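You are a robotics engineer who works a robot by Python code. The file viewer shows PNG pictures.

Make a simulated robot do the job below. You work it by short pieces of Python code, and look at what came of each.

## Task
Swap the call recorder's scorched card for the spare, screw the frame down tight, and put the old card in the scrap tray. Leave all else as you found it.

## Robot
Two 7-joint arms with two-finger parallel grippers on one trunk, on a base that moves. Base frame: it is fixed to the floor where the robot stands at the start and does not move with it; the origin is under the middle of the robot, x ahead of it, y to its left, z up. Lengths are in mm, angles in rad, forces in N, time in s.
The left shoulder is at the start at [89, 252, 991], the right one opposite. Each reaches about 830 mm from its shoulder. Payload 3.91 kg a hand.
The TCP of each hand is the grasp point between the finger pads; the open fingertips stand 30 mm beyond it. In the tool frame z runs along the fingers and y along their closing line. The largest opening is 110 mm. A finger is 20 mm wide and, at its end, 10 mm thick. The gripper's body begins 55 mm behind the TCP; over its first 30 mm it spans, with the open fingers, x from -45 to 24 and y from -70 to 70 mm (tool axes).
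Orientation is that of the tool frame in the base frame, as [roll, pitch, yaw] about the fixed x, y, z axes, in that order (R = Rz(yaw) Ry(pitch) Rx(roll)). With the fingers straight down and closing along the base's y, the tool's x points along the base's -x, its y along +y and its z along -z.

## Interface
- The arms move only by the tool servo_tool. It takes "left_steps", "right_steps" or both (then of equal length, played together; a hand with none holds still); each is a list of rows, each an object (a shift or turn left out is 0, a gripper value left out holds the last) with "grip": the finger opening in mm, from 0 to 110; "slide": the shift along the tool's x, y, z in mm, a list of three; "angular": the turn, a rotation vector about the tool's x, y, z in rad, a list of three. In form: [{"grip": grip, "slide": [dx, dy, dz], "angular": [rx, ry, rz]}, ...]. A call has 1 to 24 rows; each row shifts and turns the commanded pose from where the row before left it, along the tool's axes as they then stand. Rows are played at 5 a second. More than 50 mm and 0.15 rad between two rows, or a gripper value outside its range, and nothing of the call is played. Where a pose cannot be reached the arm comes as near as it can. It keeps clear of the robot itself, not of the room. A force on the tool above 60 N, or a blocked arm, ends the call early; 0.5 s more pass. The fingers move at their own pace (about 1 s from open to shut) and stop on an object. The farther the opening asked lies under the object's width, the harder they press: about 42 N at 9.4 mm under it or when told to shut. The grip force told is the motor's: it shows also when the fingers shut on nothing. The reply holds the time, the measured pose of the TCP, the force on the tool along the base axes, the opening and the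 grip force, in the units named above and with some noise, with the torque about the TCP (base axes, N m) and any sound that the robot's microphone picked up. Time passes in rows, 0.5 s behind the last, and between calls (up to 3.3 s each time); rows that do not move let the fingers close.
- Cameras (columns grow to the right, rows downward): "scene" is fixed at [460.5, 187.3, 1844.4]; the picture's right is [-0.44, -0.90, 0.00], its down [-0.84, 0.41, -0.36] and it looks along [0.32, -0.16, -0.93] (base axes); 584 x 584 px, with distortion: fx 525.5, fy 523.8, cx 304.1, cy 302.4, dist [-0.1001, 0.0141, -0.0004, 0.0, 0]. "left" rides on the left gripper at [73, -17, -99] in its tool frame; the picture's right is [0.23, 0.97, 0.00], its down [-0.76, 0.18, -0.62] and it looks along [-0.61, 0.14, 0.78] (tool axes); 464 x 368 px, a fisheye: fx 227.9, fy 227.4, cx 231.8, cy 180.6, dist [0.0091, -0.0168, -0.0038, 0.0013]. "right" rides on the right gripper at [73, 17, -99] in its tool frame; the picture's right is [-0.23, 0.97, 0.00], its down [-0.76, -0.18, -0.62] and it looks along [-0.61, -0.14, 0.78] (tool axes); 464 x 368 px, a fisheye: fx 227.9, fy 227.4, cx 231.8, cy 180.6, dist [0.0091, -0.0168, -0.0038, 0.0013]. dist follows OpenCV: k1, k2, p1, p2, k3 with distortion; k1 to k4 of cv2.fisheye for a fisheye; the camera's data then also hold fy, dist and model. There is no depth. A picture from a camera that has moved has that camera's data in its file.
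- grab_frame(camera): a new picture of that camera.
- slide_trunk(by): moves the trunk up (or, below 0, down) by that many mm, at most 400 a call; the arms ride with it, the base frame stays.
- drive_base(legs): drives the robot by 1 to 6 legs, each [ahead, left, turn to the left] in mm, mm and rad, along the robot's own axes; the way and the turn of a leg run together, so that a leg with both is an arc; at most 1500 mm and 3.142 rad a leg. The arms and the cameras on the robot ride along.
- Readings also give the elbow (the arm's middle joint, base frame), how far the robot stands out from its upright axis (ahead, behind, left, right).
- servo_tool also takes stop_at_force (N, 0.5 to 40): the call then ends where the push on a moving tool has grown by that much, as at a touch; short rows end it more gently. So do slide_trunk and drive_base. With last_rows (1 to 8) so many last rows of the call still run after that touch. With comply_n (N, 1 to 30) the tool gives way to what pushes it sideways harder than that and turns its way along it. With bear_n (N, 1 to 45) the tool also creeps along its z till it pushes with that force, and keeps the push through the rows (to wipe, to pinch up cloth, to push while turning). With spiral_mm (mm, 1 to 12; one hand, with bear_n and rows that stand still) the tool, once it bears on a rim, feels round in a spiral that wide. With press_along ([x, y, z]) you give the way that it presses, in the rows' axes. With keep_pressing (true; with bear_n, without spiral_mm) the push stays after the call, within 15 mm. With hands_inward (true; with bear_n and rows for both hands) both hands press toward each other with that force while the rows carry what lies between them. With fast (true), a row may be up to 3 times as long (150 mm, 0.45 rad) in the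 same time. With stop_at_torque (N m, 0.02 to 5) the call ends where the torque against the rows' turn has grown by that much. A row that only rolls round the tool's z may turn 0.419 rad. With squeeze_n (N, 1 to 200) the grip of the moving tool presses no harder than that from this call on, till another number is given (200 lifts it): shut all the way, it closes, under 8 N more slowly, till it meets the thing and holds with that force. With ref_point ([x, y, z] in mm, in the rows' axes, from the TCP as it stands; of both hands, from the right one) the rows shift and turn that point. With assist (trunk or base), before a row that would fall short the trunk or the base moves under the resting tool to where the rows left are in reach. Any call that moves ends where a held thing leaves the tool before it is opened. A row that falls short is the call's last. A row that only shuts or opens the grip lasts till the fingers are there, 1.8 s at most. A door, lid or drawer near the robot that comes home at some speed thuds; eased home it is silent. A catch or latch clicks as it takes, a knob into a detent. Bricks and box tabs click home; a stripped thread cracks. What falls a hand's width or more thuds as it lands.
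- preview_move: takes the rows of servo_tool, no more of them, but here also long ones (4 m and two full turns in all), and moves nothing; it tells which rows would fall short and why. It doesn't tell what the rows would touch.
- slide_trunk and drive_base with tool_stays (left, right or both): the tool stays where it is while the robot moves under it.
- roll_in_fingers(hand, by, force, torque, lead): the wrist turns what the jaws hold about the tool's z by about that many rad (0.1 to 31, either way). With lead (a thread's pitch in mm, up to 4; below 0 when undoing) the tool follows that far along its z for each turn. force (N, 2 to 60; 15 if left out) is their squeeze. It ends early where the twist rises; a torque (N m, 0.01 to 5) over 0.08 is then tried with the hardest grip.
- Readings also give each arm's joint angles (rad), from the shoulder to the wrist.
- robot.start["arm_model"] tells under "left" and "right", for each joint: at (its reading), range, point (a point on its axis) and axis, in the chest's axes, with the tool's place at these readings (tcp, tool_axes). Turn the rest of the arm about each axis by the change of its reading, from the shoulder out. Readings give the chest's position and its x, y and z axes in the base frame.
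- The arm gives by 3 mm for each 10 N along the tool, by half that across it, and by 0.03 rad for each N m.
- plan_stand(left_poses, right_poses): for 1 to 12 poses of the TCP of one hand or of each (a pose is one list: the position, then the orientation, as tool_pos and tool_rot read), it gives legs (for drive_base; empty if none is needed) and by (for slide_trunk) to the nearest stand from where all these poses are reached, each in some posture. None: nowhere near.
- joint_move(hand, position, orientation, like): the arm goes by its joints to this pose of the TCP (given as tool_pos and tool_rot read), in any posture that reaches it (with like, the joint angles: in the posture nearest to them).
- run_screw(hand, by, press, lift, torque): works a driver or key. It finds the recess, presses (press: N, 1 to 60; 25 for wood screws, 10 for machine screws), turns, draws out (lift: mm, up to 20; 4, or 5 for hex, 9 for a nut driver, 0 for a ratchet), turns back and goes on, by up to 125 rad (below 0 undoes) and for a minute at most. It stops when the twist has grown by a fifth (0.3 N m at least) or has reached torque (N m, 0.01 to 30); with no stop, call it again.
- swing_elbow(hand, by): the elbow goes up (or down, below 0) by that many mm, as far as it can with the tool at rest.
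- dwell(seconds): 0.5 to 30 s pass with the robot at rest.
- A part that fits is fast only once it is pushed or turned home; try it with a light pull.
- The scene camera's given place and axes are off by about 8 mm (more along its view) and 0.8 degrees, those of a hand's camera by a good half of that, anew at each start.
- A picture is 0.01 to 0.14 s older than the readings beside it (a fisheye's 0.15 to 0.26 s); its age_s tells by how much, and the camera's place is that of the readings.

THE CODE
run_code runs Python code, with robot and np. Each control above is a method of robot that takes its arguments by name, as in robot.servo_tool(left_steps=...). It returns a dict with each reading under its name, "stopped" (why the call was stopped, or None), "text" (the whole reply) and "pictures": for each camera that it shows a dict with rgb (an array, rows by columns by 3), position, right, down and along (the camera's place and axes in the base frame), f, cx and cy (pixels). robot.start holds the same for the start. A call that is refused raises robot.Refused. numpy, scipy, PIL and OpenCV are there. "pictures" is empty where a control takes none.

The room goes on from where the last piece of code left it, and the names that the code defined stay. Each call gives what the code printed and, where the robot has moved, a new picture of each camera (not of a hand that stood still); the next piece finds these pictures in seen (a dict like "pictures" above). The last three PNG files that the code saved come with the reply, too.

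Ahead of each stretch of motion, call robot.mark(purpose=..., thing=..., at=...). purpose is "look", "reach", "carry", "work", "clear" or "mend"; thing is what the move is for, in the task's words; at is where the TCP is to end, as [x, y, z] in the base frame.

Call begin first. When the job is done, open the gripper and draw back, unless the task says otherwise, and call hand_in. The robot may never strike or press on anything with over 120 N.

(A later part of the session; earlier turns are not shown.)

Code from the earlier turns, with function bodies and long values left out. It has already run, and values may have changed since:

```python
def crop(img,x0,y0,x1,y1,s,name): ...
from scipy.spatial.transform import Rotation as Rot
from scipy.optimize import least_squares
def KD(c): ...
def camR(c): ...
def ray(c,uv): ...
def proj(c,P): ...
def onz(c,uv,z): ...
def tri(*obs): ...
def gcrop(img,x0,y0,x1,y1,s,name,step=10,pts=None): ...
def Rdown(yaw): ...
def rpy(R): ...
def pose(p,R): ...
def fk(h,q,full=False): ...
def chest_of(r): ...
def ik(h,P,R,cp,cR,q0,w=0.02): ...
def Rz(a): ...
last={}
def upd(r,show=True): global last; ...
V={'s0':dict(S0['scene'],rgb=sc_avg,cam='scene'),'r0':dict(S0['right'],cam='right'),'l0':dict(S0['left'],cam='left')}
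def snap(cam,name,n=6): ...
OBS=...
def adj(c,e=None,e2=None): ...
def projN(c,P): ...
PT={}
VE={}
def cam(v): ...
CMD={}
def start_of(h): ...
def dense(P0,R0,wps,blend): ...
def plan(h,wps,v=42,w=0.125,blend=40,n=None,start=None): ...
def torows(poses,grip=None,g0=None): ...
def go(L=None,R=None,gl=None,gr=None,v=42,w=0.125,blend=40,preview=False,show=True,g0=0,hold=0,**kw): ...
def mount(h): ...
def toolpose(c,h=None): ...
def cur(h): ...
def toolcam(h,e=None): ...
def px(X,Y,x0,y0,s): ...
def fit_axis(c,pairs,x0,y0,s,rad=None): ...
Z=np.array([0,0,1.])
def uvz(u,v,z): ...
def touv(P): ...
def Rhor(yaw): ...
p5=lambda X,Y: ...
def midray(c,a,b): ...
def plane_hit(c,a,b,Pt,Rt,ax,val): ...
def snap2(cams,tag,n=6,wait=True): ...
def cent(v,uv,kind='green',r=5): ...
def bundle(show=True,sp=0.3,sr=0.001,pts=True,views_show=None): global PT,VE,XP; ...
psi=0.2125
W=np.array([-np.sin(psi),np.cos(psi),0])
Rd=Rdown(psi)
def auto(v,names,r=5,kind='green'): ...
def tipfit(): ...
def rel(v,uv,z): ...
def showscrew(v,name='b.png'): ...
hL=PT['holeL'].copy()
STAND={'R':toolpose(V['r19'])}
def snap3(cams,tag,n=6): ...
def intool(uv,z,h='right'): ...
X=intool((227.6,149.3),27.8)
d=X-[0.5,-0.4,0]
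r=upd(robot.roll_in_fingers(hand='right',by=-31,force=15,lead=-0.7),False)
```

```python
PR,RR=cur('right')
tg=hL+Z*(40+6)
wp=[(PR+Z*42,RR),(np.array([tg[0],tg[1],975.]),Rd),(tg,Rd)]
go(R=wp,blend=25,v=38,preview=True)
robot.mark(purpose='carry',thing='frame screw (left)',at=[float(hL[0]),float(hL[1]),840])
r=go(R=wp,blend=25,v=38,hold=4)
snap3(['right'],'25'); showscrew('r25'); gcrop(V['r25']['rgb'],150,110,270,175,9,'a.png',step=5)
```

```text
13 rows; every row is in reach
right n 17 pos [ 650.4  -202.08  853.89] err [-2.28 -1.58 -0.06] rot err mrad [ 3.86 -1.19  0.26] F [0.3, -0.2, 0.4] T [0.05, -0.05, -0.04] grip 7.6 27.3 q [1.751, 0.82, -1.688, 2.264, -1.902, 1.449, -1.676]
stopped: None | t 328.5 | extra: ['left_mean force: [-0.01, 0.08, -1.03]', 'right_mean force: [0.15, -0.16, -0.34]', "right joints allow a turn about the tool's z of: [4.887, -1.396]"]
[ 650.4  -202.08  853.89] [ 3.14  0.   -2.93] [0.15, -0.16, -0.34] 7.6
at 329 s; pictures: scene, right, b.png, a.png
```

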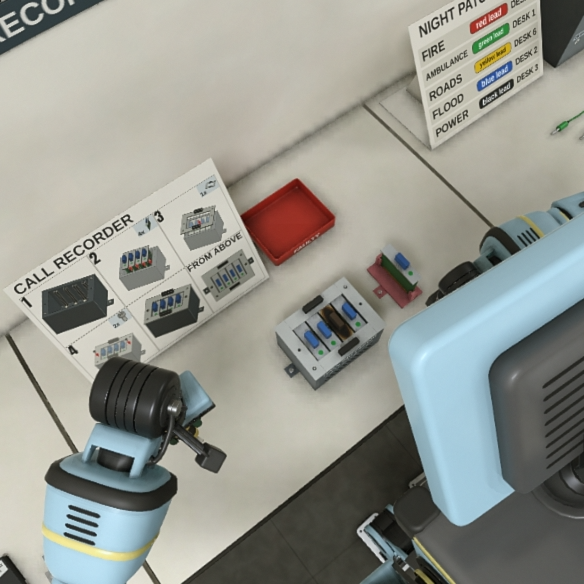

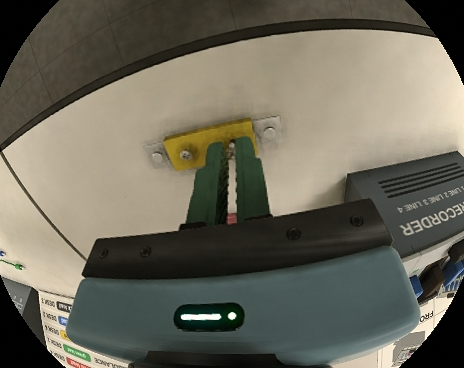

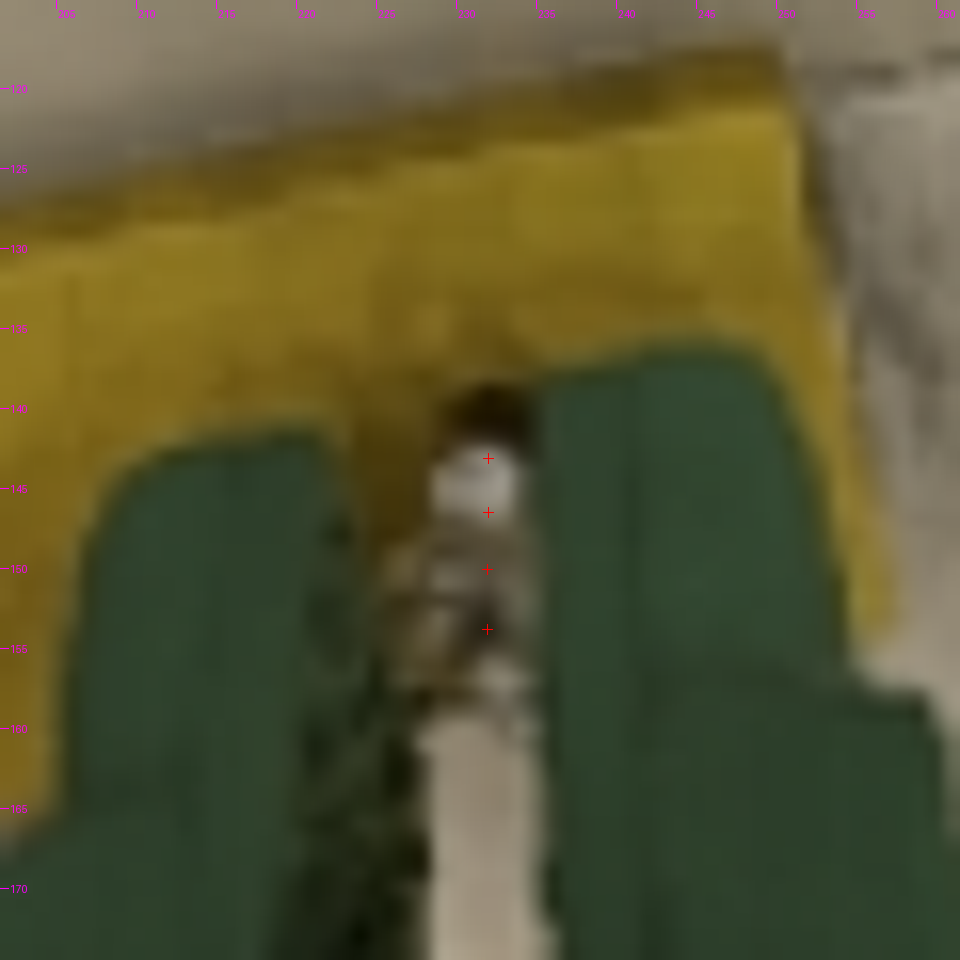

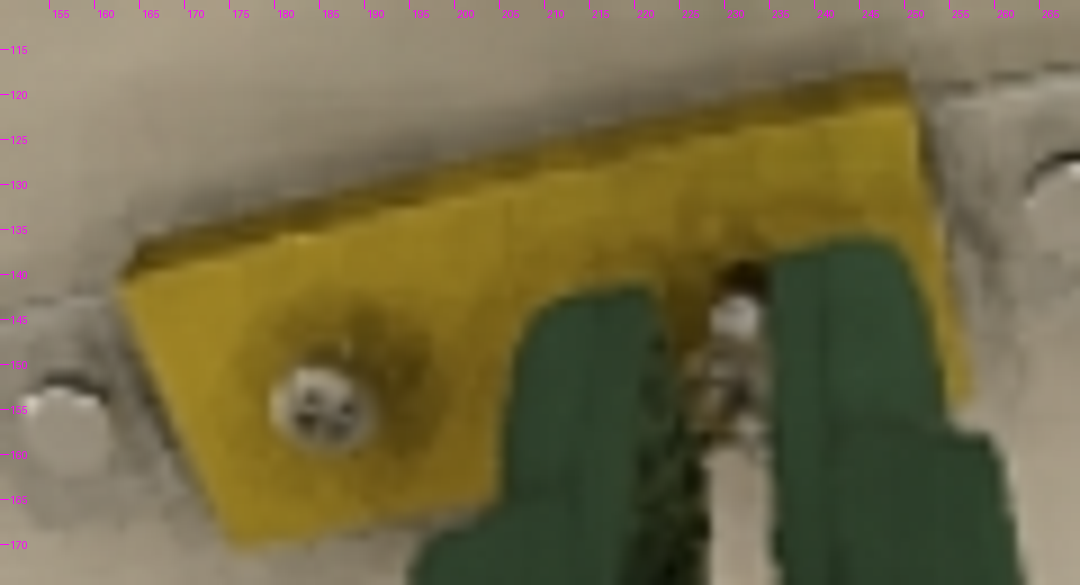

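```python
H=intool((232.3,141.7),45.8); T=intool((231.1,144.5),39.5); print(H,T, intool((231.18,139.9),45),intool((231,141.9),40))
d=H-T; print(d)
rows=[{'slide':[float(d[0]),float(d[1]),1.5]}]+[{'slide':[0,0,2]}]*5+[{'slide':[0,0,1]}]*6
r=upd(robot.servo_tool(right_steps=rows,stop_at_force=3),False); print(r['stopped'],r['right_tool_pos'])
snap2(['right'],'26'); showscrew('r26')
```

```text
[-1.94 -0.27 45.8 ] [-0.68 -0.87 39.5 ] [ 0.2  -0.63 45.  ] [ 1.21 -0.49 40.  ]
[-1.26  0.59  6.3 ]
stopped in row 11 (right hand): the force on the tool changed by as much as was asked; the commanded pose now lies on the row's line, as far along as the tool got [652.3, -199.9, 840.4]
[ 653.07 -199.73  839.76] [ 3.14  0.   -2.93] [-0.09, -0.03, 0.3] 7.6
at 332 s; pictures: scene, right, b.png
```

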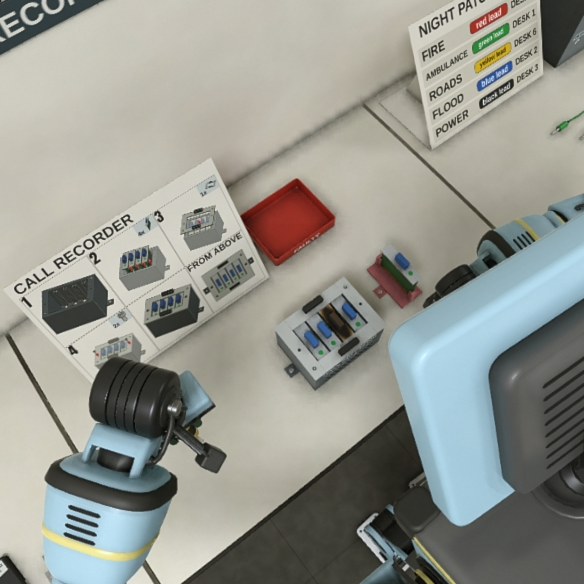

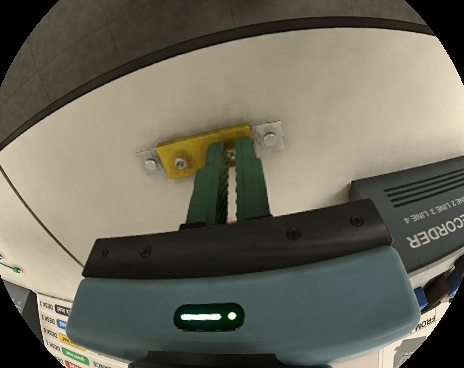

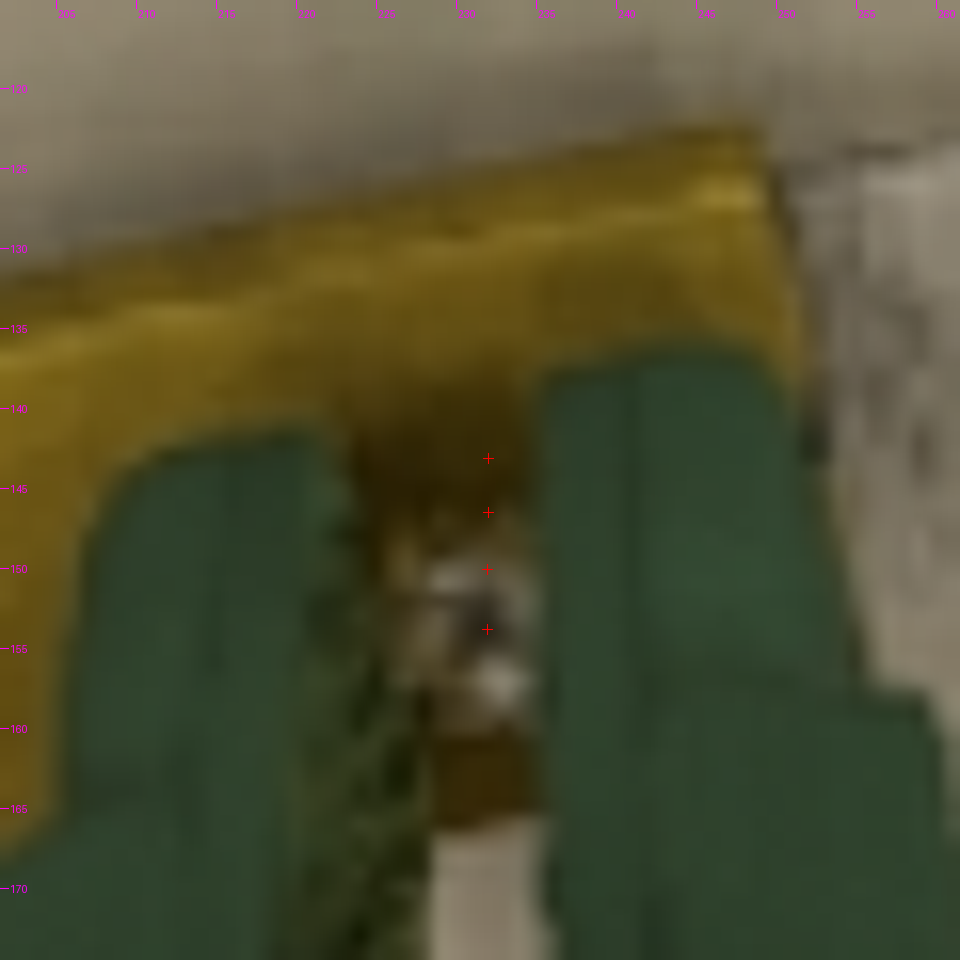

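```python
STAND['L']=toolpose(V['r26'])
gcrop(V['r13']['rgb'],275,35,395,195,6.5,'a.png')
gcrop(V['r23']['rgb'],60,0,240,185,5.5,'b.png')
gcrop(V['r9']['rgb'],265,45,464,165,6,'c.png')
```

```text
at 332 s; pictures: a.png, b.png, c.png
```

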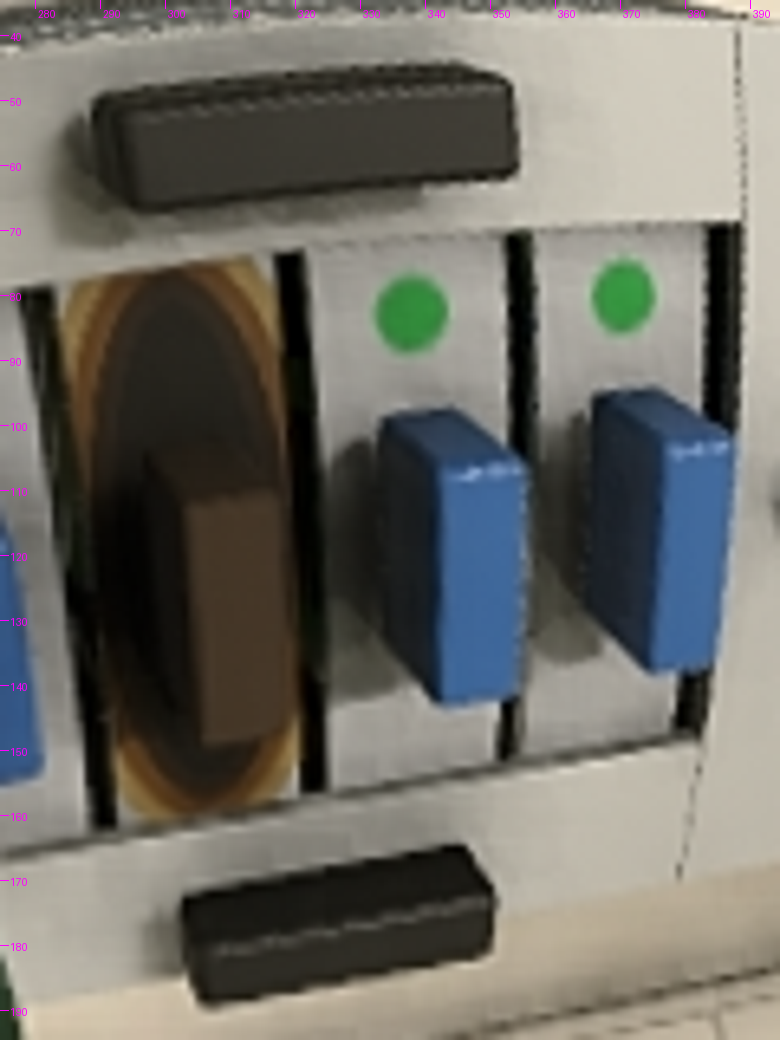

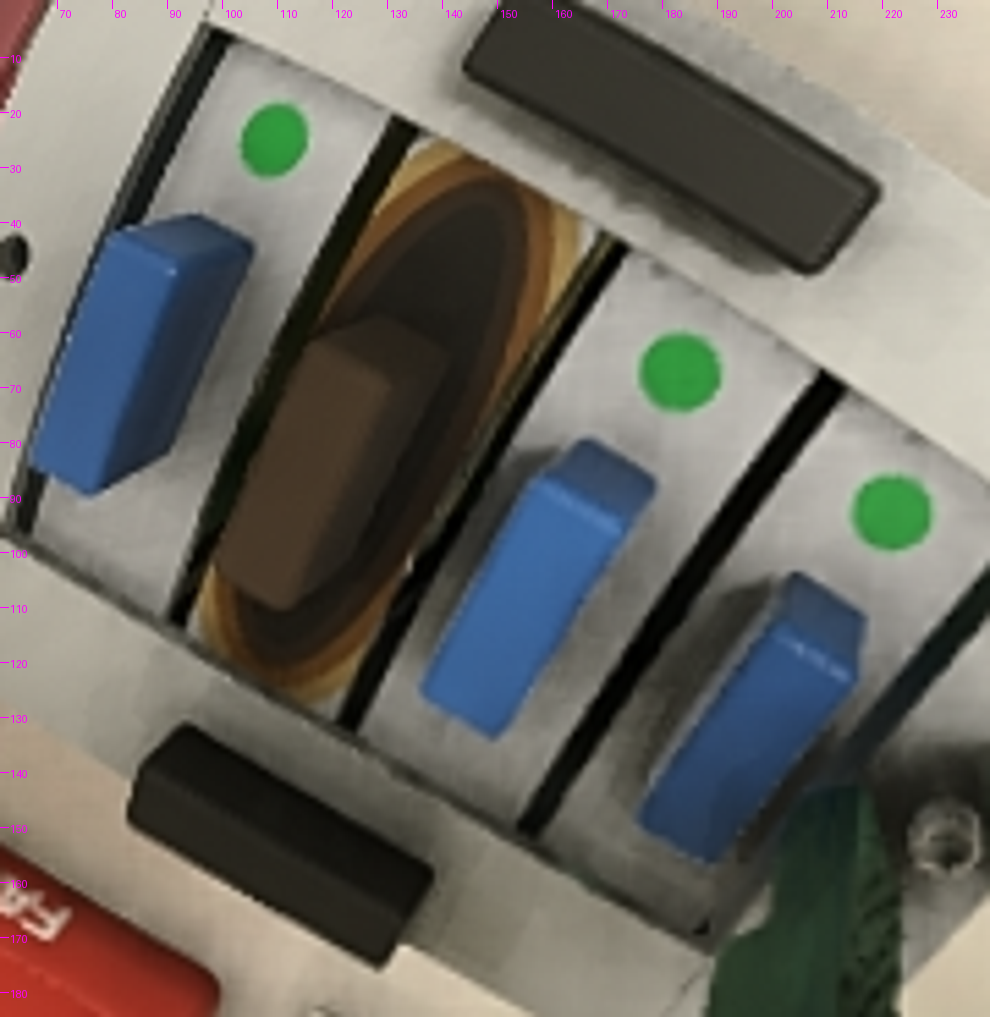

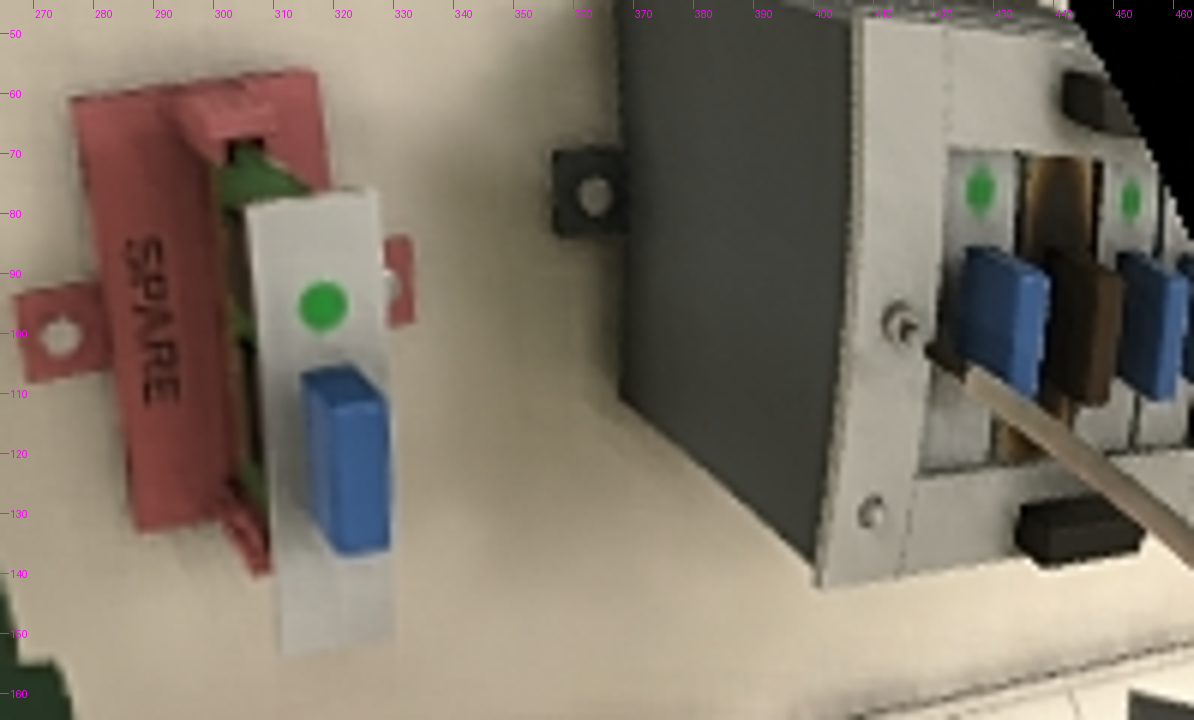

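```python
auto('r23',['led1','led2','led4'],9); auto('r22',['led1','led2','led4'],8)
a13=lambda X,Y:px(X,Y,275,35,6.5); a23=lambda X,Y:px(X,Y,60,0,5.5); a10=lambda X,Y:px(X,Y,150,0,6.5); a9=lambda X,Y:px(X,Y,265,45,6)
OBS['r13'].update(rbBR=a13(197,1008),rbBL=a13(497,951),rfIR=a13(133,214),rfIL=a13(522,179),rfOR=a13(122,110),rfOL=a13(515,78),bFR=a13(185,497),bFL=a13(279,486),bBR=a13(203,748),bBL=a13(290,738))
OBS['r23'].update(rbBR=a23(123,820),rbBL=a23(384,973),rfIR=a23(459,70),rfIL=a23(812,279),rfOL=a23(885,188),bFR=a23(310,340),bFL=a23(392,383),bBR=a23(212,568),bBL=a23(285,612),holeRf=a23(12,255))
OBS['l10'].update(rbBR=a10(896,378),rbBL=a10(918,146),rfOR=a10(226,347),rfOL=a10(228,110),bFL=a10(472,272),bBL=a10(655,282),bFR=a10(470,343),bBR=a10(653,350))
OBS['r9'].update(rbBR=a9(1040,569),boxtabR=a9(595,196),pinktabR=a9(59,336),pinkcorner=a9(316,68),fBR=a9(823,590))
STALE={'r1':2,'l1':2,'r2':5,'l5':4}
bundle(sp=0.8,sr=0.001,pts=['led1','led2','led4','ledspare','pinR','pinL','screwR','screwL','rbBR','rbBL','rfIR','rfIL','rfOR','rfOL','bFR','bFL','bBR','bBL','fFR','fFL','fBR','fBL','holeL','holeR'],views_show=['r23','r22','r13','l10','r9'])
c=cam('r9')
for n,uv in dict(FR=a9(246,204),FL=a9(377,187),BR=a9(279,657),BL=a9(394,646)).items(): print('spare plate',n,touv(onz(c,uv,PT['ledspare'][2])))
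```

```text
r23 led1 [221.77  92.74] [ 0.16 -1.2 ]
r23 led2 [183.25  67.24] [ 0.25 -1.14]
r23 led4 [109.49  24.95] [ 0.25 -0.88]
r22 led1 [180.16 121.27] [-1.   1.1]
r22 led2 [142.82 131.9 ] [-0.64  0.97]
r22 led4 [ 85.31 151.18] [-0.33  0.9 ]
fingers [ 9.5  28.59  0.82] 0.7716261724807225
r9 rms 0.23 worst screwR 0.58 ve [0.2  0.41 0.25] [ 0.1  -0.06  0.06]
l10 rms 0.35 worst bFL 1.09 ve [ 1.01 -0.17 -0.24] [ 0.18 -0.78  0.3 ]
r13 rms 0.29 worst bFR 1.25 ve [-0.69 -1.04 -0.56] [-0.46  0.42  0.11]
r23 rms 0.25 worst bFR 0.71 ve [0.57 0.12 0.09] [-0.07 -0.09 -0.  ]
r22 rms 0.02 worst led1 0.04 ve [-0.77  0.34 -0.23] [ 0.07  0.17 -0.02]
scene [ 3.04 -2.63  8.49] [10.36 -6.36 -4.65] sd [2.93 3.   2.57] [2.99 2.98 1.88]
left [-0.4  -1.79 -5.38] [ 2.63 -0.35 -2.62] sd [0.33 0.54 0.73] [1.8  1.52 1.31]
right [  1.05  -0.44 -10.76] [-0.11 -6.82  0.68] sd [0.31 0.55 0.66] [1.74 1.47 1.38]
bBL [748.8  -3.7 919.6] uv [495.5   -3.07] sd [0.6  0.42 1.  ]
bBR [751.19 -14.5  919.23] uv [495.56 -14.13] sd [0.61 0.41 1.  ]
bFL [718.38 -10.28 919.5 ] uv [464.37  -3.09] sd [0.5  0.4  1.01]
bFR [720.71 -21.   919.9 ] uv [464.39 -14.06] sd [0.54 0.4  0.98]
fBL [774.74  98.83 904.74] uv [542.48  91.69] sd [0.84 0.75 1.36]
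fBR [812.05 -68.18 904.51] uv [543.72 -79.44] sd [0.69 0.5  0.99]
fFL [651.61  73.01 902.71] uv [416.68  92.41] sd [0.63 0.64 1.21]
fFR [687.67 -94.94 902.78] uv [416.5  -79.37] sd [0.5  0.5  1.43]
holeL [ 652.91 -200.52  807.93] uv [ 360.26 -175.24] sd [0.52 0.5  0.95]
holeR [ 660.28 -235.5   807.94] uv [ 360.08 -210.99] sd [0.55 0.55 0.95]
led1 [695.54  40.32 900.28] uv [452.72  51.19] sd [0.37 0.34 0.68]
led2 [701.84  11.09 900.22] uv [452.71  21.29] sd [0.37 0.32 0.67]
led4 [714.38 -47.47 900.1 ] uv [452.62 -38.6 ] sd [0.39 0.32 0.68]
ledspare [ 766.69 -196.    886.88] uv [ 472.42 -194.82] sd [0.53 0.42 0.86]
pinL [672.34  64.98 904.82] uv [435.25  80.19] sd [0.45 0.48 0.88]
pinR [791.47 -60.83 904.29] uv [525.16 -67.91] sd [0.6  0.49 1.1 ]
rbBL [784.01  35.91 917.78] uv [538.27  28.22] sd [0.76 0.52 1.07]
rbBR [794.15  -6.76 916.66] uv [539.18 -15.63] sd [0.66 0.44 0.91]
rfIL [681.08  13.4  918.07] uv [432.9   27.93] sd [0.45 0.43 1.12]
rfIR [690.17 -28.68 917.14] uv [432.92 -15.13] sd [0.46 0.39 1.04]
rfOL [670.    11.31 917.68] uv [421.63  28.22] sd [0.43 0.41 1.06]
rfOR [679.3  -31.1  919.62] uv [421.78 -15.2 ] sd [0.48 0.48 1.58]
screwL [716.26  74.15 905.52] uv [480.1   79.89] sd [0.52 0.5  0.95]
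screwR [747.78 -69.86 905.73] uv [480.55 -67.53] sd [0.58 0.49 0.95]
spare plate FR [ 450.75 -207.76  886.88]
spare plate FL [ 450.59 -182.32  886.88]
spare plate BR [ 548.38 -208.44  886.88]
spare plate BL [ 550.83 -182.11  886.88]
at 332 s; pictures: none, as the robot has not moved
```

```python
robot.mark(purpose='clear',thing='frame screw (left)',at=[652.9,-200.3,860])
r=upd(robot.servo_tool(right_steps=[{'grip':18}]),False)
PR=np.array([652.8,-199.9,840.1]); CMD['right']=(PR,cur('right')[1])
Rf=Rdown(psi-np.pi/2); ribF=uvz(427.5,6.4,936.5)
wp=[(PR+Z*40,Rd),(PR+Z*135+W*10,Rdown(psi-0.4)),(ribF+Z*36,Rdown(psi-1.45)),(ribF,Rf)]
for P_,R_ in plan('right',wp,blend=30,v=40): print(touv(P_+R_@[0,0,30]))
go(R=wp,blend=30,v=40,preview=True)
robot.mark(purpose='reach',thing='frame',at=[float(x) for x in ribF])
r=go(R=wp,blend=30,v=40,hold=4,gr=28,g0=3)
snap3(['right','left'],'27'); gcrop(V['r27']['rgb'],100,0,400,240,3.5,'a.png')
```

```text
[ 360.33 -174.5   810.1 ]
[ 360.31 -174.54  824.99]
[ 360.28 -173.7   854.75]
[ 360.28 -170.83  886.06]
[ 360.28 -167.92  913.69]
[ 362.09 -161.1   934.51]
[ 367.08 -147.46  943.47]
[ 374.16 -129.31  944.56]
[ 381.6  -110.36  944.28]
[389.05 -91.41 943.99]
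[396.5  -72.46 943.7 ]
[403.95 -53.51 943.41]
[411.4  -34.56 943.12]
[418.8  -15.72 942.63]
[425.25   0.68 937.73]
[427.5    6.4  920.37]
[427.5   6.4 906.5]
16 rows; every row is in reach
right n 20 pos [680.85  -7.21 936.7 ] err [0.51 1.57 0.2 ] rot err mrad [-1.32  1.43 -3.1 ] F [0.4, -0.8, 0.3] T [-0.03, 0.0, 0.0] grip 27.8 0.0 q [1.901, 0.223, -1.55, 1.77, -1.667, 1.59, -0.031]
stopped: None | t 336.5 | extra: ['left_mean force: [-0.14, -0.06, -0.9]', 'right_mean force: [0.14, 0.05, 0.05]', "right joints allow a turn about the tool's z of: [3.142, -2.967]"]
at 337 s; pictures: scene, right, a.png
```

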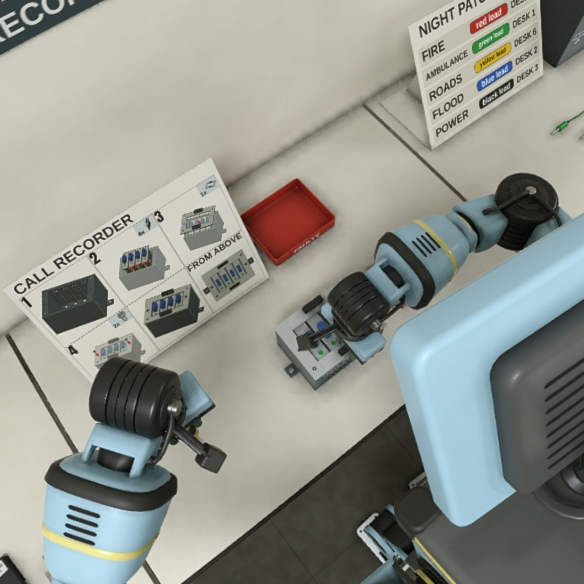

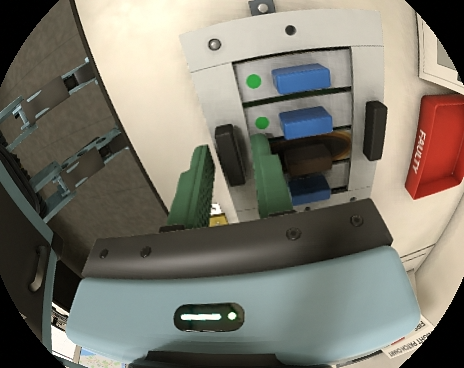

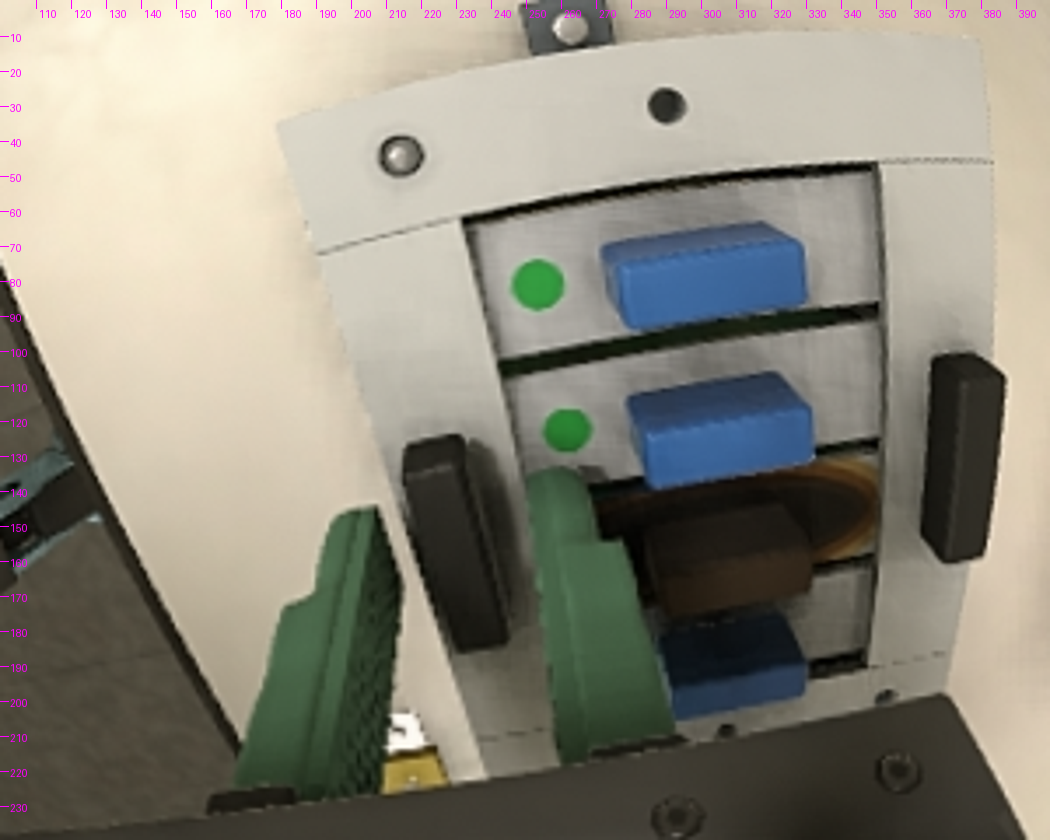

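```python
def pnp(v,obs,z_sd=None):
    # hand pose from known points; rotation kept near the reading
    c0=adj(V[v]); P=np.array([PT[n] if isinstance(n,str) else n for n,_ in obs]); uv=np.array([q for _,q in obs])
    f=lambda e: np.r_[((projN(adj(V[v],None,e),P)-uv)/0.25).ravel(),e[:3]/1.2,e[3:]/0.0012]
    s=least_squares(f,np.zeros(6),x_scale=[1,1,1,.001,.001,.001]); VE[v]=s.x
    Pt,Rt=toolpose(V[v]); Rn=Rot.from_rotvec(s.x[3:]).as_matrix(); cp_=c0['position']
    return cp_+s.x[:3]+Rn@(Pt-cp_),Rn@Rt,s.fun[:-6]*.25
def ledpose(v,names,r=9):
    c=adj(V[v]); obs=[]
    for n in names:
        q=projN(c,PT[n])[0]; q=cent(v,q,'green',r); q=cent(v,q,'green',r); obs.append((n,q))
    return pnp(v,obs)+(obs,)
P_,R_,e,obs=ledpose('r27',['led1','led2']); print(touv(P_),rpy(R_)[2]-rpy(Rf)[2],e)
a27=lambda X,Y:px(X,Y,100,0,3.5)
for q in [(408,462),(466,452),(453,652),(511,644)]: print(intool(a27(*q),18.7))
gcrop(V['r27']['rgb'],195,110,265,195,12,'a.png',step=5,pts=projN(toolcam('right'),[[x,y-0.5,18.7] for x in(-22,22) for y in(-6,6)]))
```

```text
[428.51   7.9  936.85] -0.0030603414713796795 [-0.03 -0.02  0.04  0.02]
[21.8  -4.65 18.7 ]
[21.32  5.65 18.7 ]
[-22.02  -7.34  18.7 ]
[-22.66   4.69  18.7 ]
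at 337 s; pictures: a.png
```

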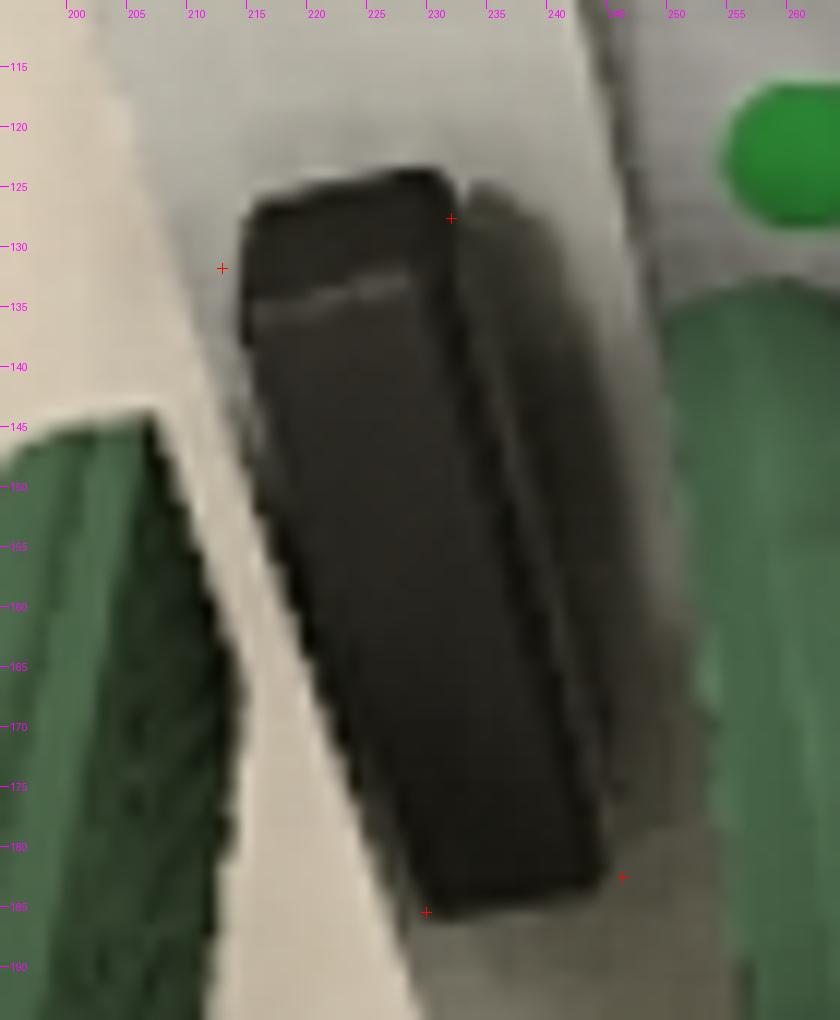

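```python
r=upd(robot.servo_tool(right_steps=[{'slide':[0,-0.4,1.6],'grip':20},{'grip':0}]+[{'slide':[0,0,0]}]*3),False)
print(r['right_grip_width'],r['right_finger_force'],r['right_mean force'],r['right_torque'])
snap3(['right','left'],'28')
FREF=ledpose('r28',['led1','led2']); print(touv(FREF[0]),rpy(FREF[1]))
robot.mark(purpose='carry',thing='frame',at=[float(x) for x in uvz(467,-345,832)])
rows=[{'slide':[0,0,-z]} for z in (2,3,3,4,5,5,5,5,5)]+[{'slide':[0,0,0]}]*3
r=upd(robot.servo_tool(right_steps=rows,stop_at_force=12),False); print(r['stopped'],r['right_tool_pos'],r['right_wrist_force'],r.get('right_mean force'),r['right_torque'],r['right_grip_width'])
snap3(['right','left'],'29')
gcrop(V['r28']['rgb'],100,0,400,240,3.5,'a.png'); gcrop(V['r29']['rgb'],100,0,400,240,3.5,'b.png'); gcrop(V['l29']['rgb'],0,30,150,150,7,'c.png')
```

```text
11.1 42.4 [-0.26, -0.39, 2.29] [0.02, 0.0, 0.0]
[427.11   7.25 935.97] [-3.14  0.    1.78]
None [681.1, -7.5, 972.0] [0.0, -0.7, -1.8] [-0.22, -0.26, -0.91] [-0.01, 0.08, -0.01] 11.1
at 340 s; pictures: scene, right, a.png, b.png, c.png
```

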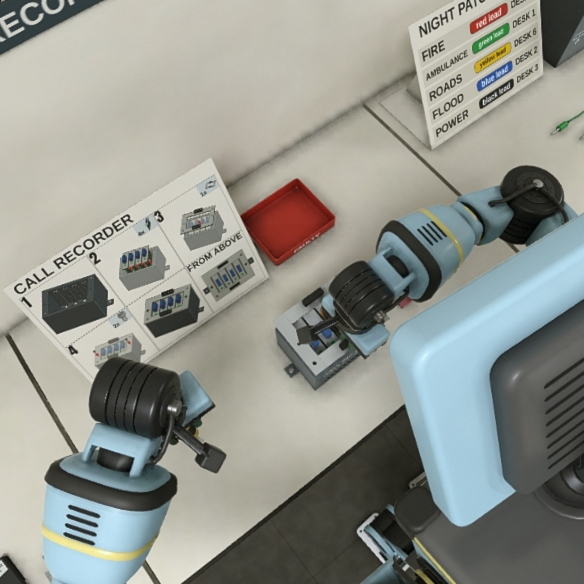

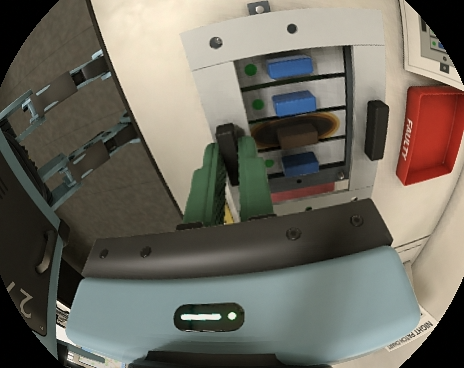

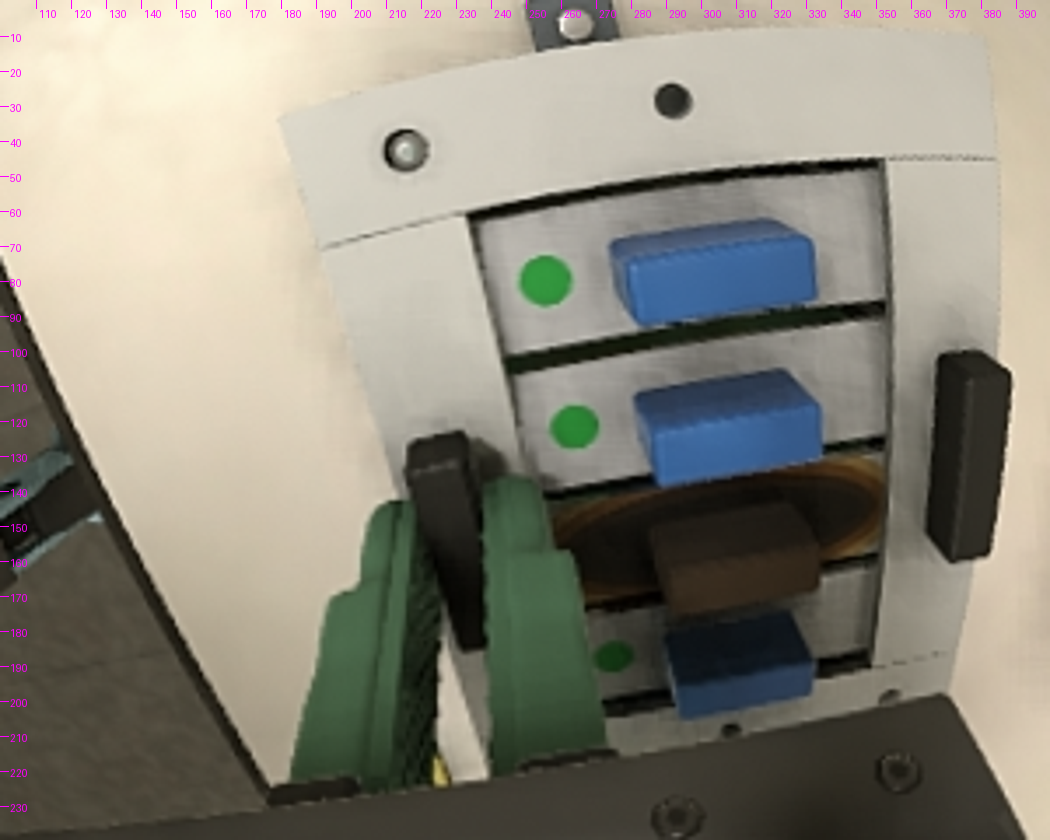

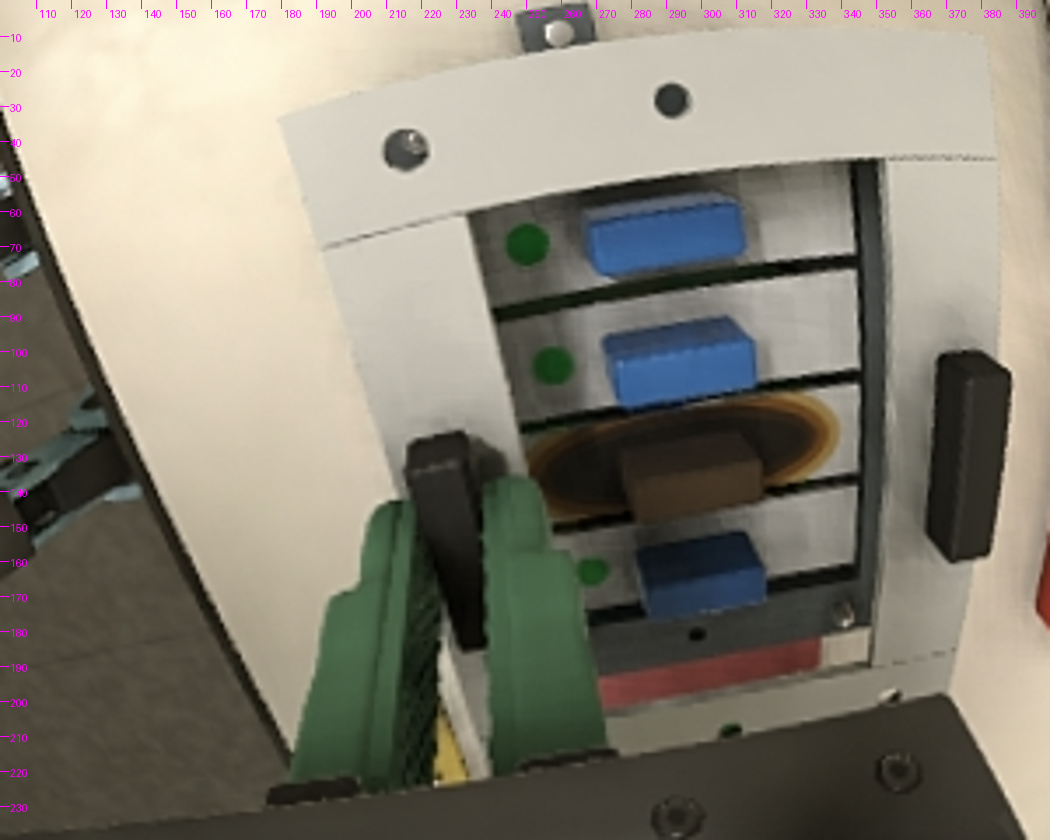

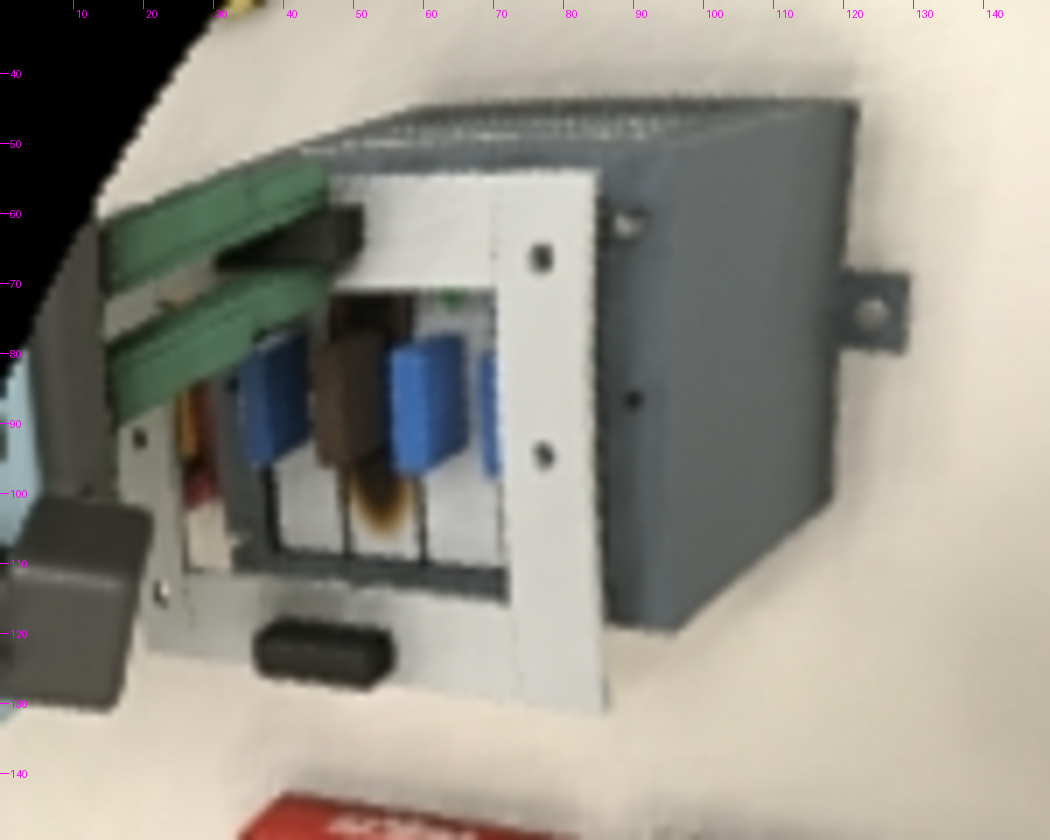

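```python
PR,RR=cur('right'); PR=(PR+np.array(last['right_tool_pos']))/2; CMD['right']=(PR,RR)
FP=uvz(467,-355,846)
wp=[(np.array([FP[0],FP[1],975.]),Rf),(FP,Rf)]
for P_,R_ in plan('right',wp,blend=30,v=40): print(touv(P_))
go(R=wp,blend=30,v=40,preview=True)
r=go(R=wp,blend=30,v=40)
rows=[{'slide':[0,0,2]}]*2+[{'slide':[0,0,1.5]}]*10
r=upd(robot.servo_tool(right_steps=rows,stop_at_force=3),False); print(r['stopped'],r['right_tool_pos'],r['right_wrist_force'],r['right_torque'])
snap2(['right'],'30'); print(last['right_mean force'],last['right_torque'],toolpose(V['r30'])[0])
```

```text
[428.24   7.54 971.47]
[429.89  -7.93 971.62]
[433.2  -38.86 971.92]
[437.33 -77.52 972.3 ]
[ 441.47 -116.19  972.68]
[ 445.6  -154.85  973.05]
[ 449.73 -193.51  973.43]
[ 453.87 -232.18  973.8 ]
[ 458.   -270.84  974.18]
[ 462.14 -309.5   974.56]
[ 466.11 -346.69  968.2 ]
[ 467.   -355.    931.55]
[ 467.   -355.    892.66]
[ 467.   -355.    861.55]
[ 467. -355.  846.]
14 rows; every row is in reach
right n 14 pos [ 794.78 -354.02  844.36] err [-0.39 -0.3  -1.64] rot err mrad [-3.46 -0.3  -2.31] F [0.1, 1.0, -1.3] T [0.03, 0.05, 0.01] grip 11.1 42.1 q [1.696, 1.103, -1.552, 1.831, -1.775, 1.365, -0.829]
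stopped: None | t 343.6 | extra: ["right joints allow a turn about the tool's z of: [3.84, -2.094]"]
stopped in row 10 (right hand): the force on the tool changed by as much as was asked; the commanded pose now lies on the row's line, as far along as the tool got [792.8, -355.1, 835.6] [0.0, -0.7, 0.8] [0.06, 0.08, -0.01]
[-0.36, 0.47, 0.21] [0.09, 0.08, -0.04] [ 794.77 -353.53  835.01]
at 347 s; pictures: scene, right
```

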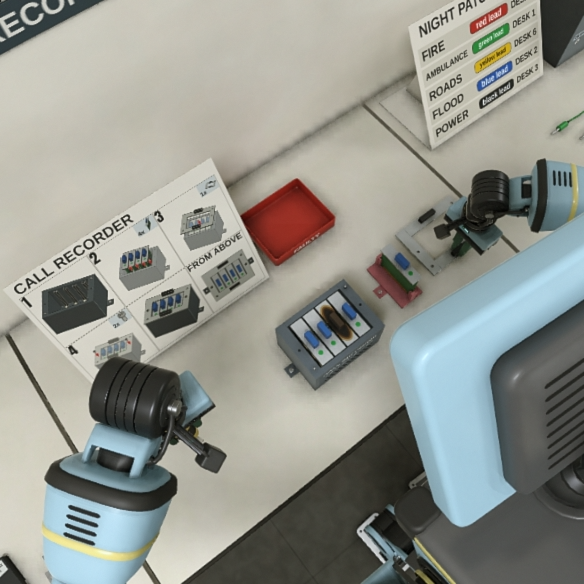

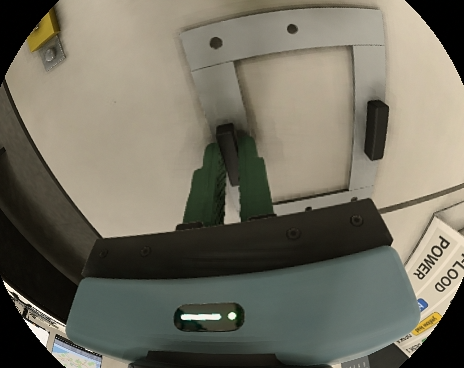

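```python
FDOWN=((toolpose(V['r30'])[0]+np.array(r['right_tool_pos']))/2,toolpose(V['r30'])[1])
robot.mark(purpose='clear',thing='frame',at=[float(x) for x in FDOWN[0]+Z*40])
r=upd(robot.servo_tool(right_steps=[{'grip':28}]),False)
CMD['right']=FDOWN
card=uvz(480.1,-8.6,953.5)
wp=[(FDOWN[0]+Z*40,Rf),(FDOWN[0]+Z*140+W*15,Rdown(psi-1.25)),(card+Z*24,Rdown(psi-0.05)),(card,Rd)]
for P_,R_ in plan('right',wp,blend=30,v=40): print(touv(P_+R_@[0,0,30]))
go(R=wp,blend=30,v=40,preview=True)
robot.mark(purpose='reach',thing='scorched card',at=[float(x) for x in uvz(480.1,-8.6,933)])
r=go(R=wp,blend=30,v=40,hold=4,gr=20,g0=5)
snap3(['right','left'],'31'); gcrop(V['r31']['rgb'],120,40,350,230,4.5,'a.png')
CP=ledpose('r31',['led1','led2','led4']); print(touv(CP[0]),Rot.from_matrix(CP[1]@Rd.T).as_rotvec()*1000,CP[2])
```

```text
[ 465.53 -355.34  805.31]
[ 465.53 -355.32  820.5 ]
[ 465.52 -353.93  850.83]
[ 465.52 -348.85  888.26]
[ 465.56 -342.65  924.38]
[ 466.26 -323.86  943.51]
[ 467.62 -292.46  945.62]
[ 469.07 -259.66  945.84]
[ 470.51 -226.85  946.06]
[ 471.95 -194.05  946.27]
[ 473.39 -161.25  946.49]
[ 474.83 -128.44  946.71]
[476.27 -95.64 946.92]
[477.72 -62.83 947.14]
[479.15 -30.17 947.11]
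[480.09  -8.88 938.67]
[480.1  -8.6 923.5]
16 rows; every row is in reach
right n 20 pos [731.92 -13.   952.98] err [-3.   -0.65 -0.52] rot err mrad [-5.8  -2.29  6.  ] F [-1.1, 0.2, 0.6] T [-0.02, 0.01, 0.0] grip 20.6 0.2 q [1.913, 0.241, -1.503, 1.625, -1.658, 1.628, -1.777]
stopped: None | t 351.2 | extra: ['left_mean force: [0.27, -0.05, -0.87]', 'right_mean force: [0.4, -0.04, 0.01]', "right joints allow a turn about the tool's z of: [4.887, -1.222]"]
[478.68  -9.6  953.78] [-5.92 -2.62  5.99] [-0.   -0.03  0.01  0.06 -0.02  0.03]
at 351 s; pictures: scene, right, a.png
```

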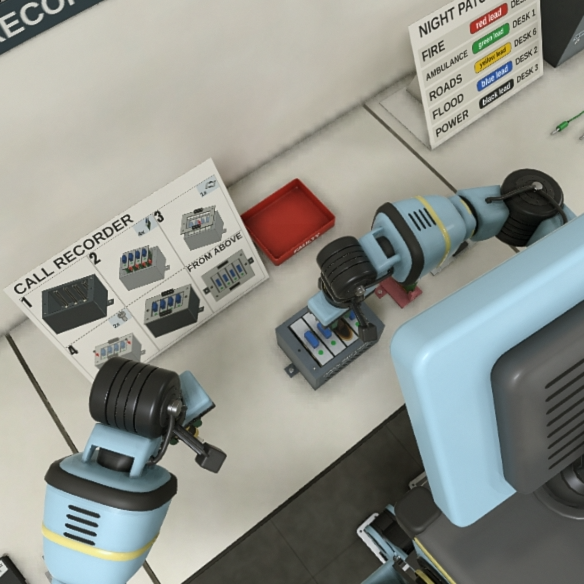

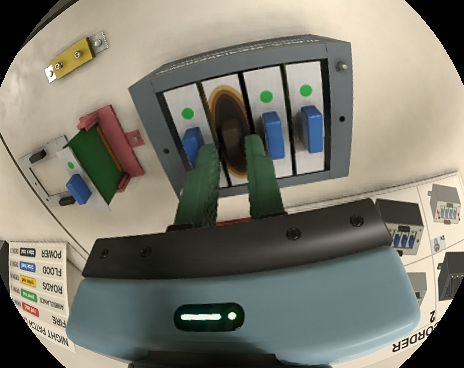

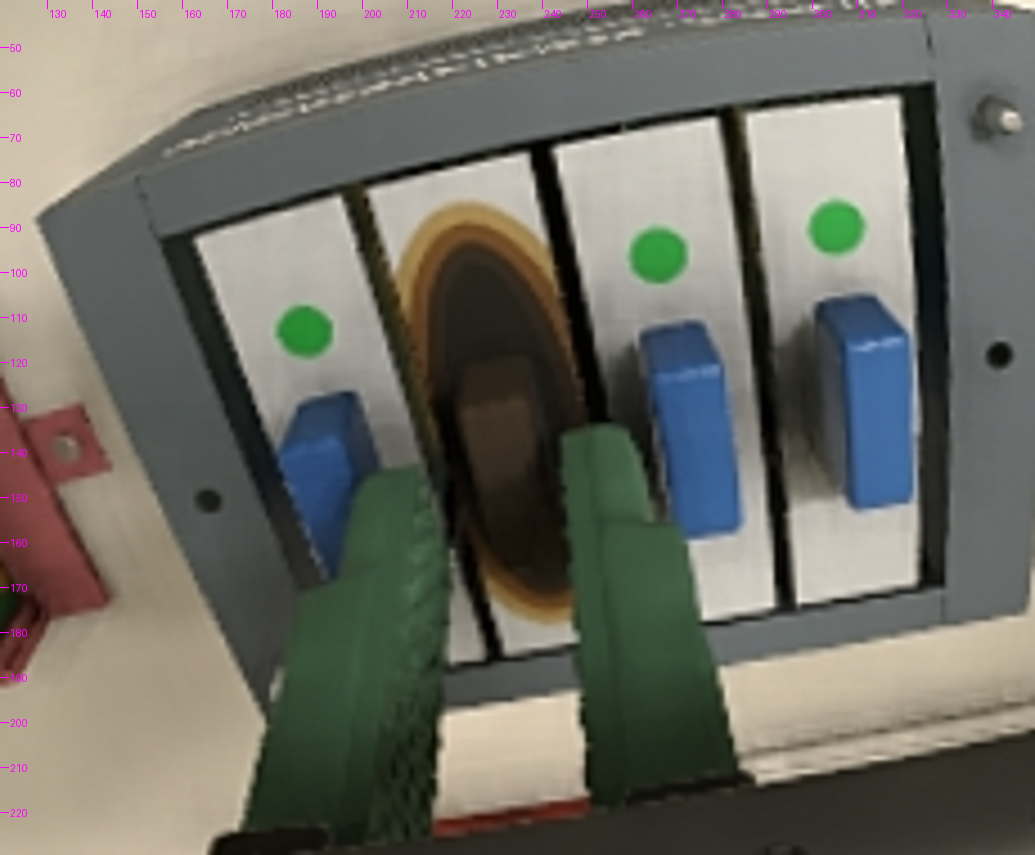

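```python
CMD['right']=(CP[0],CP[1])
tg=uvz(480.1,-8.2,933.0)
r=go(R=[(tg+Z*14,Rd),(tg,Rd)],v=7,blend=3,stop_at_force=6,show=False); print(r['stopped'],r['right_tool_pos'])
if not r['stopped']:
    r=upd(robot.servo_tool(right_steps=[{'grip':0}]+[{'slide':[0,0,0]}]*3),False)
    print(r['right_grip_width'],r['right_finger_force'],r['right_mean force'],r['right_torque'])
snap3(['right','left'],'32'); gcrop(V['r32']['rgb'],120,40,350,230,4.5,'a.png')
CREF=ledpose('r32',['led1','led2','led4']); print(touv(CREF[0]),Rot.from_matrix(CREF[1]@Rd.T).as_rotvec()*1000,CREF[2])
```

```text
None [734.3, -11.8, 934.1]
10.8 41.8 [0.18, -1.55, 0.11] [-0.03, -0.03, 0.02]
[479.97  -8.47 932.94] [-1.12 -1.41 -1.85] [-0.02  0.04  0.    0.04 -0.02 -0.09]
at 354 s; pictures: scene, right, a.png
```

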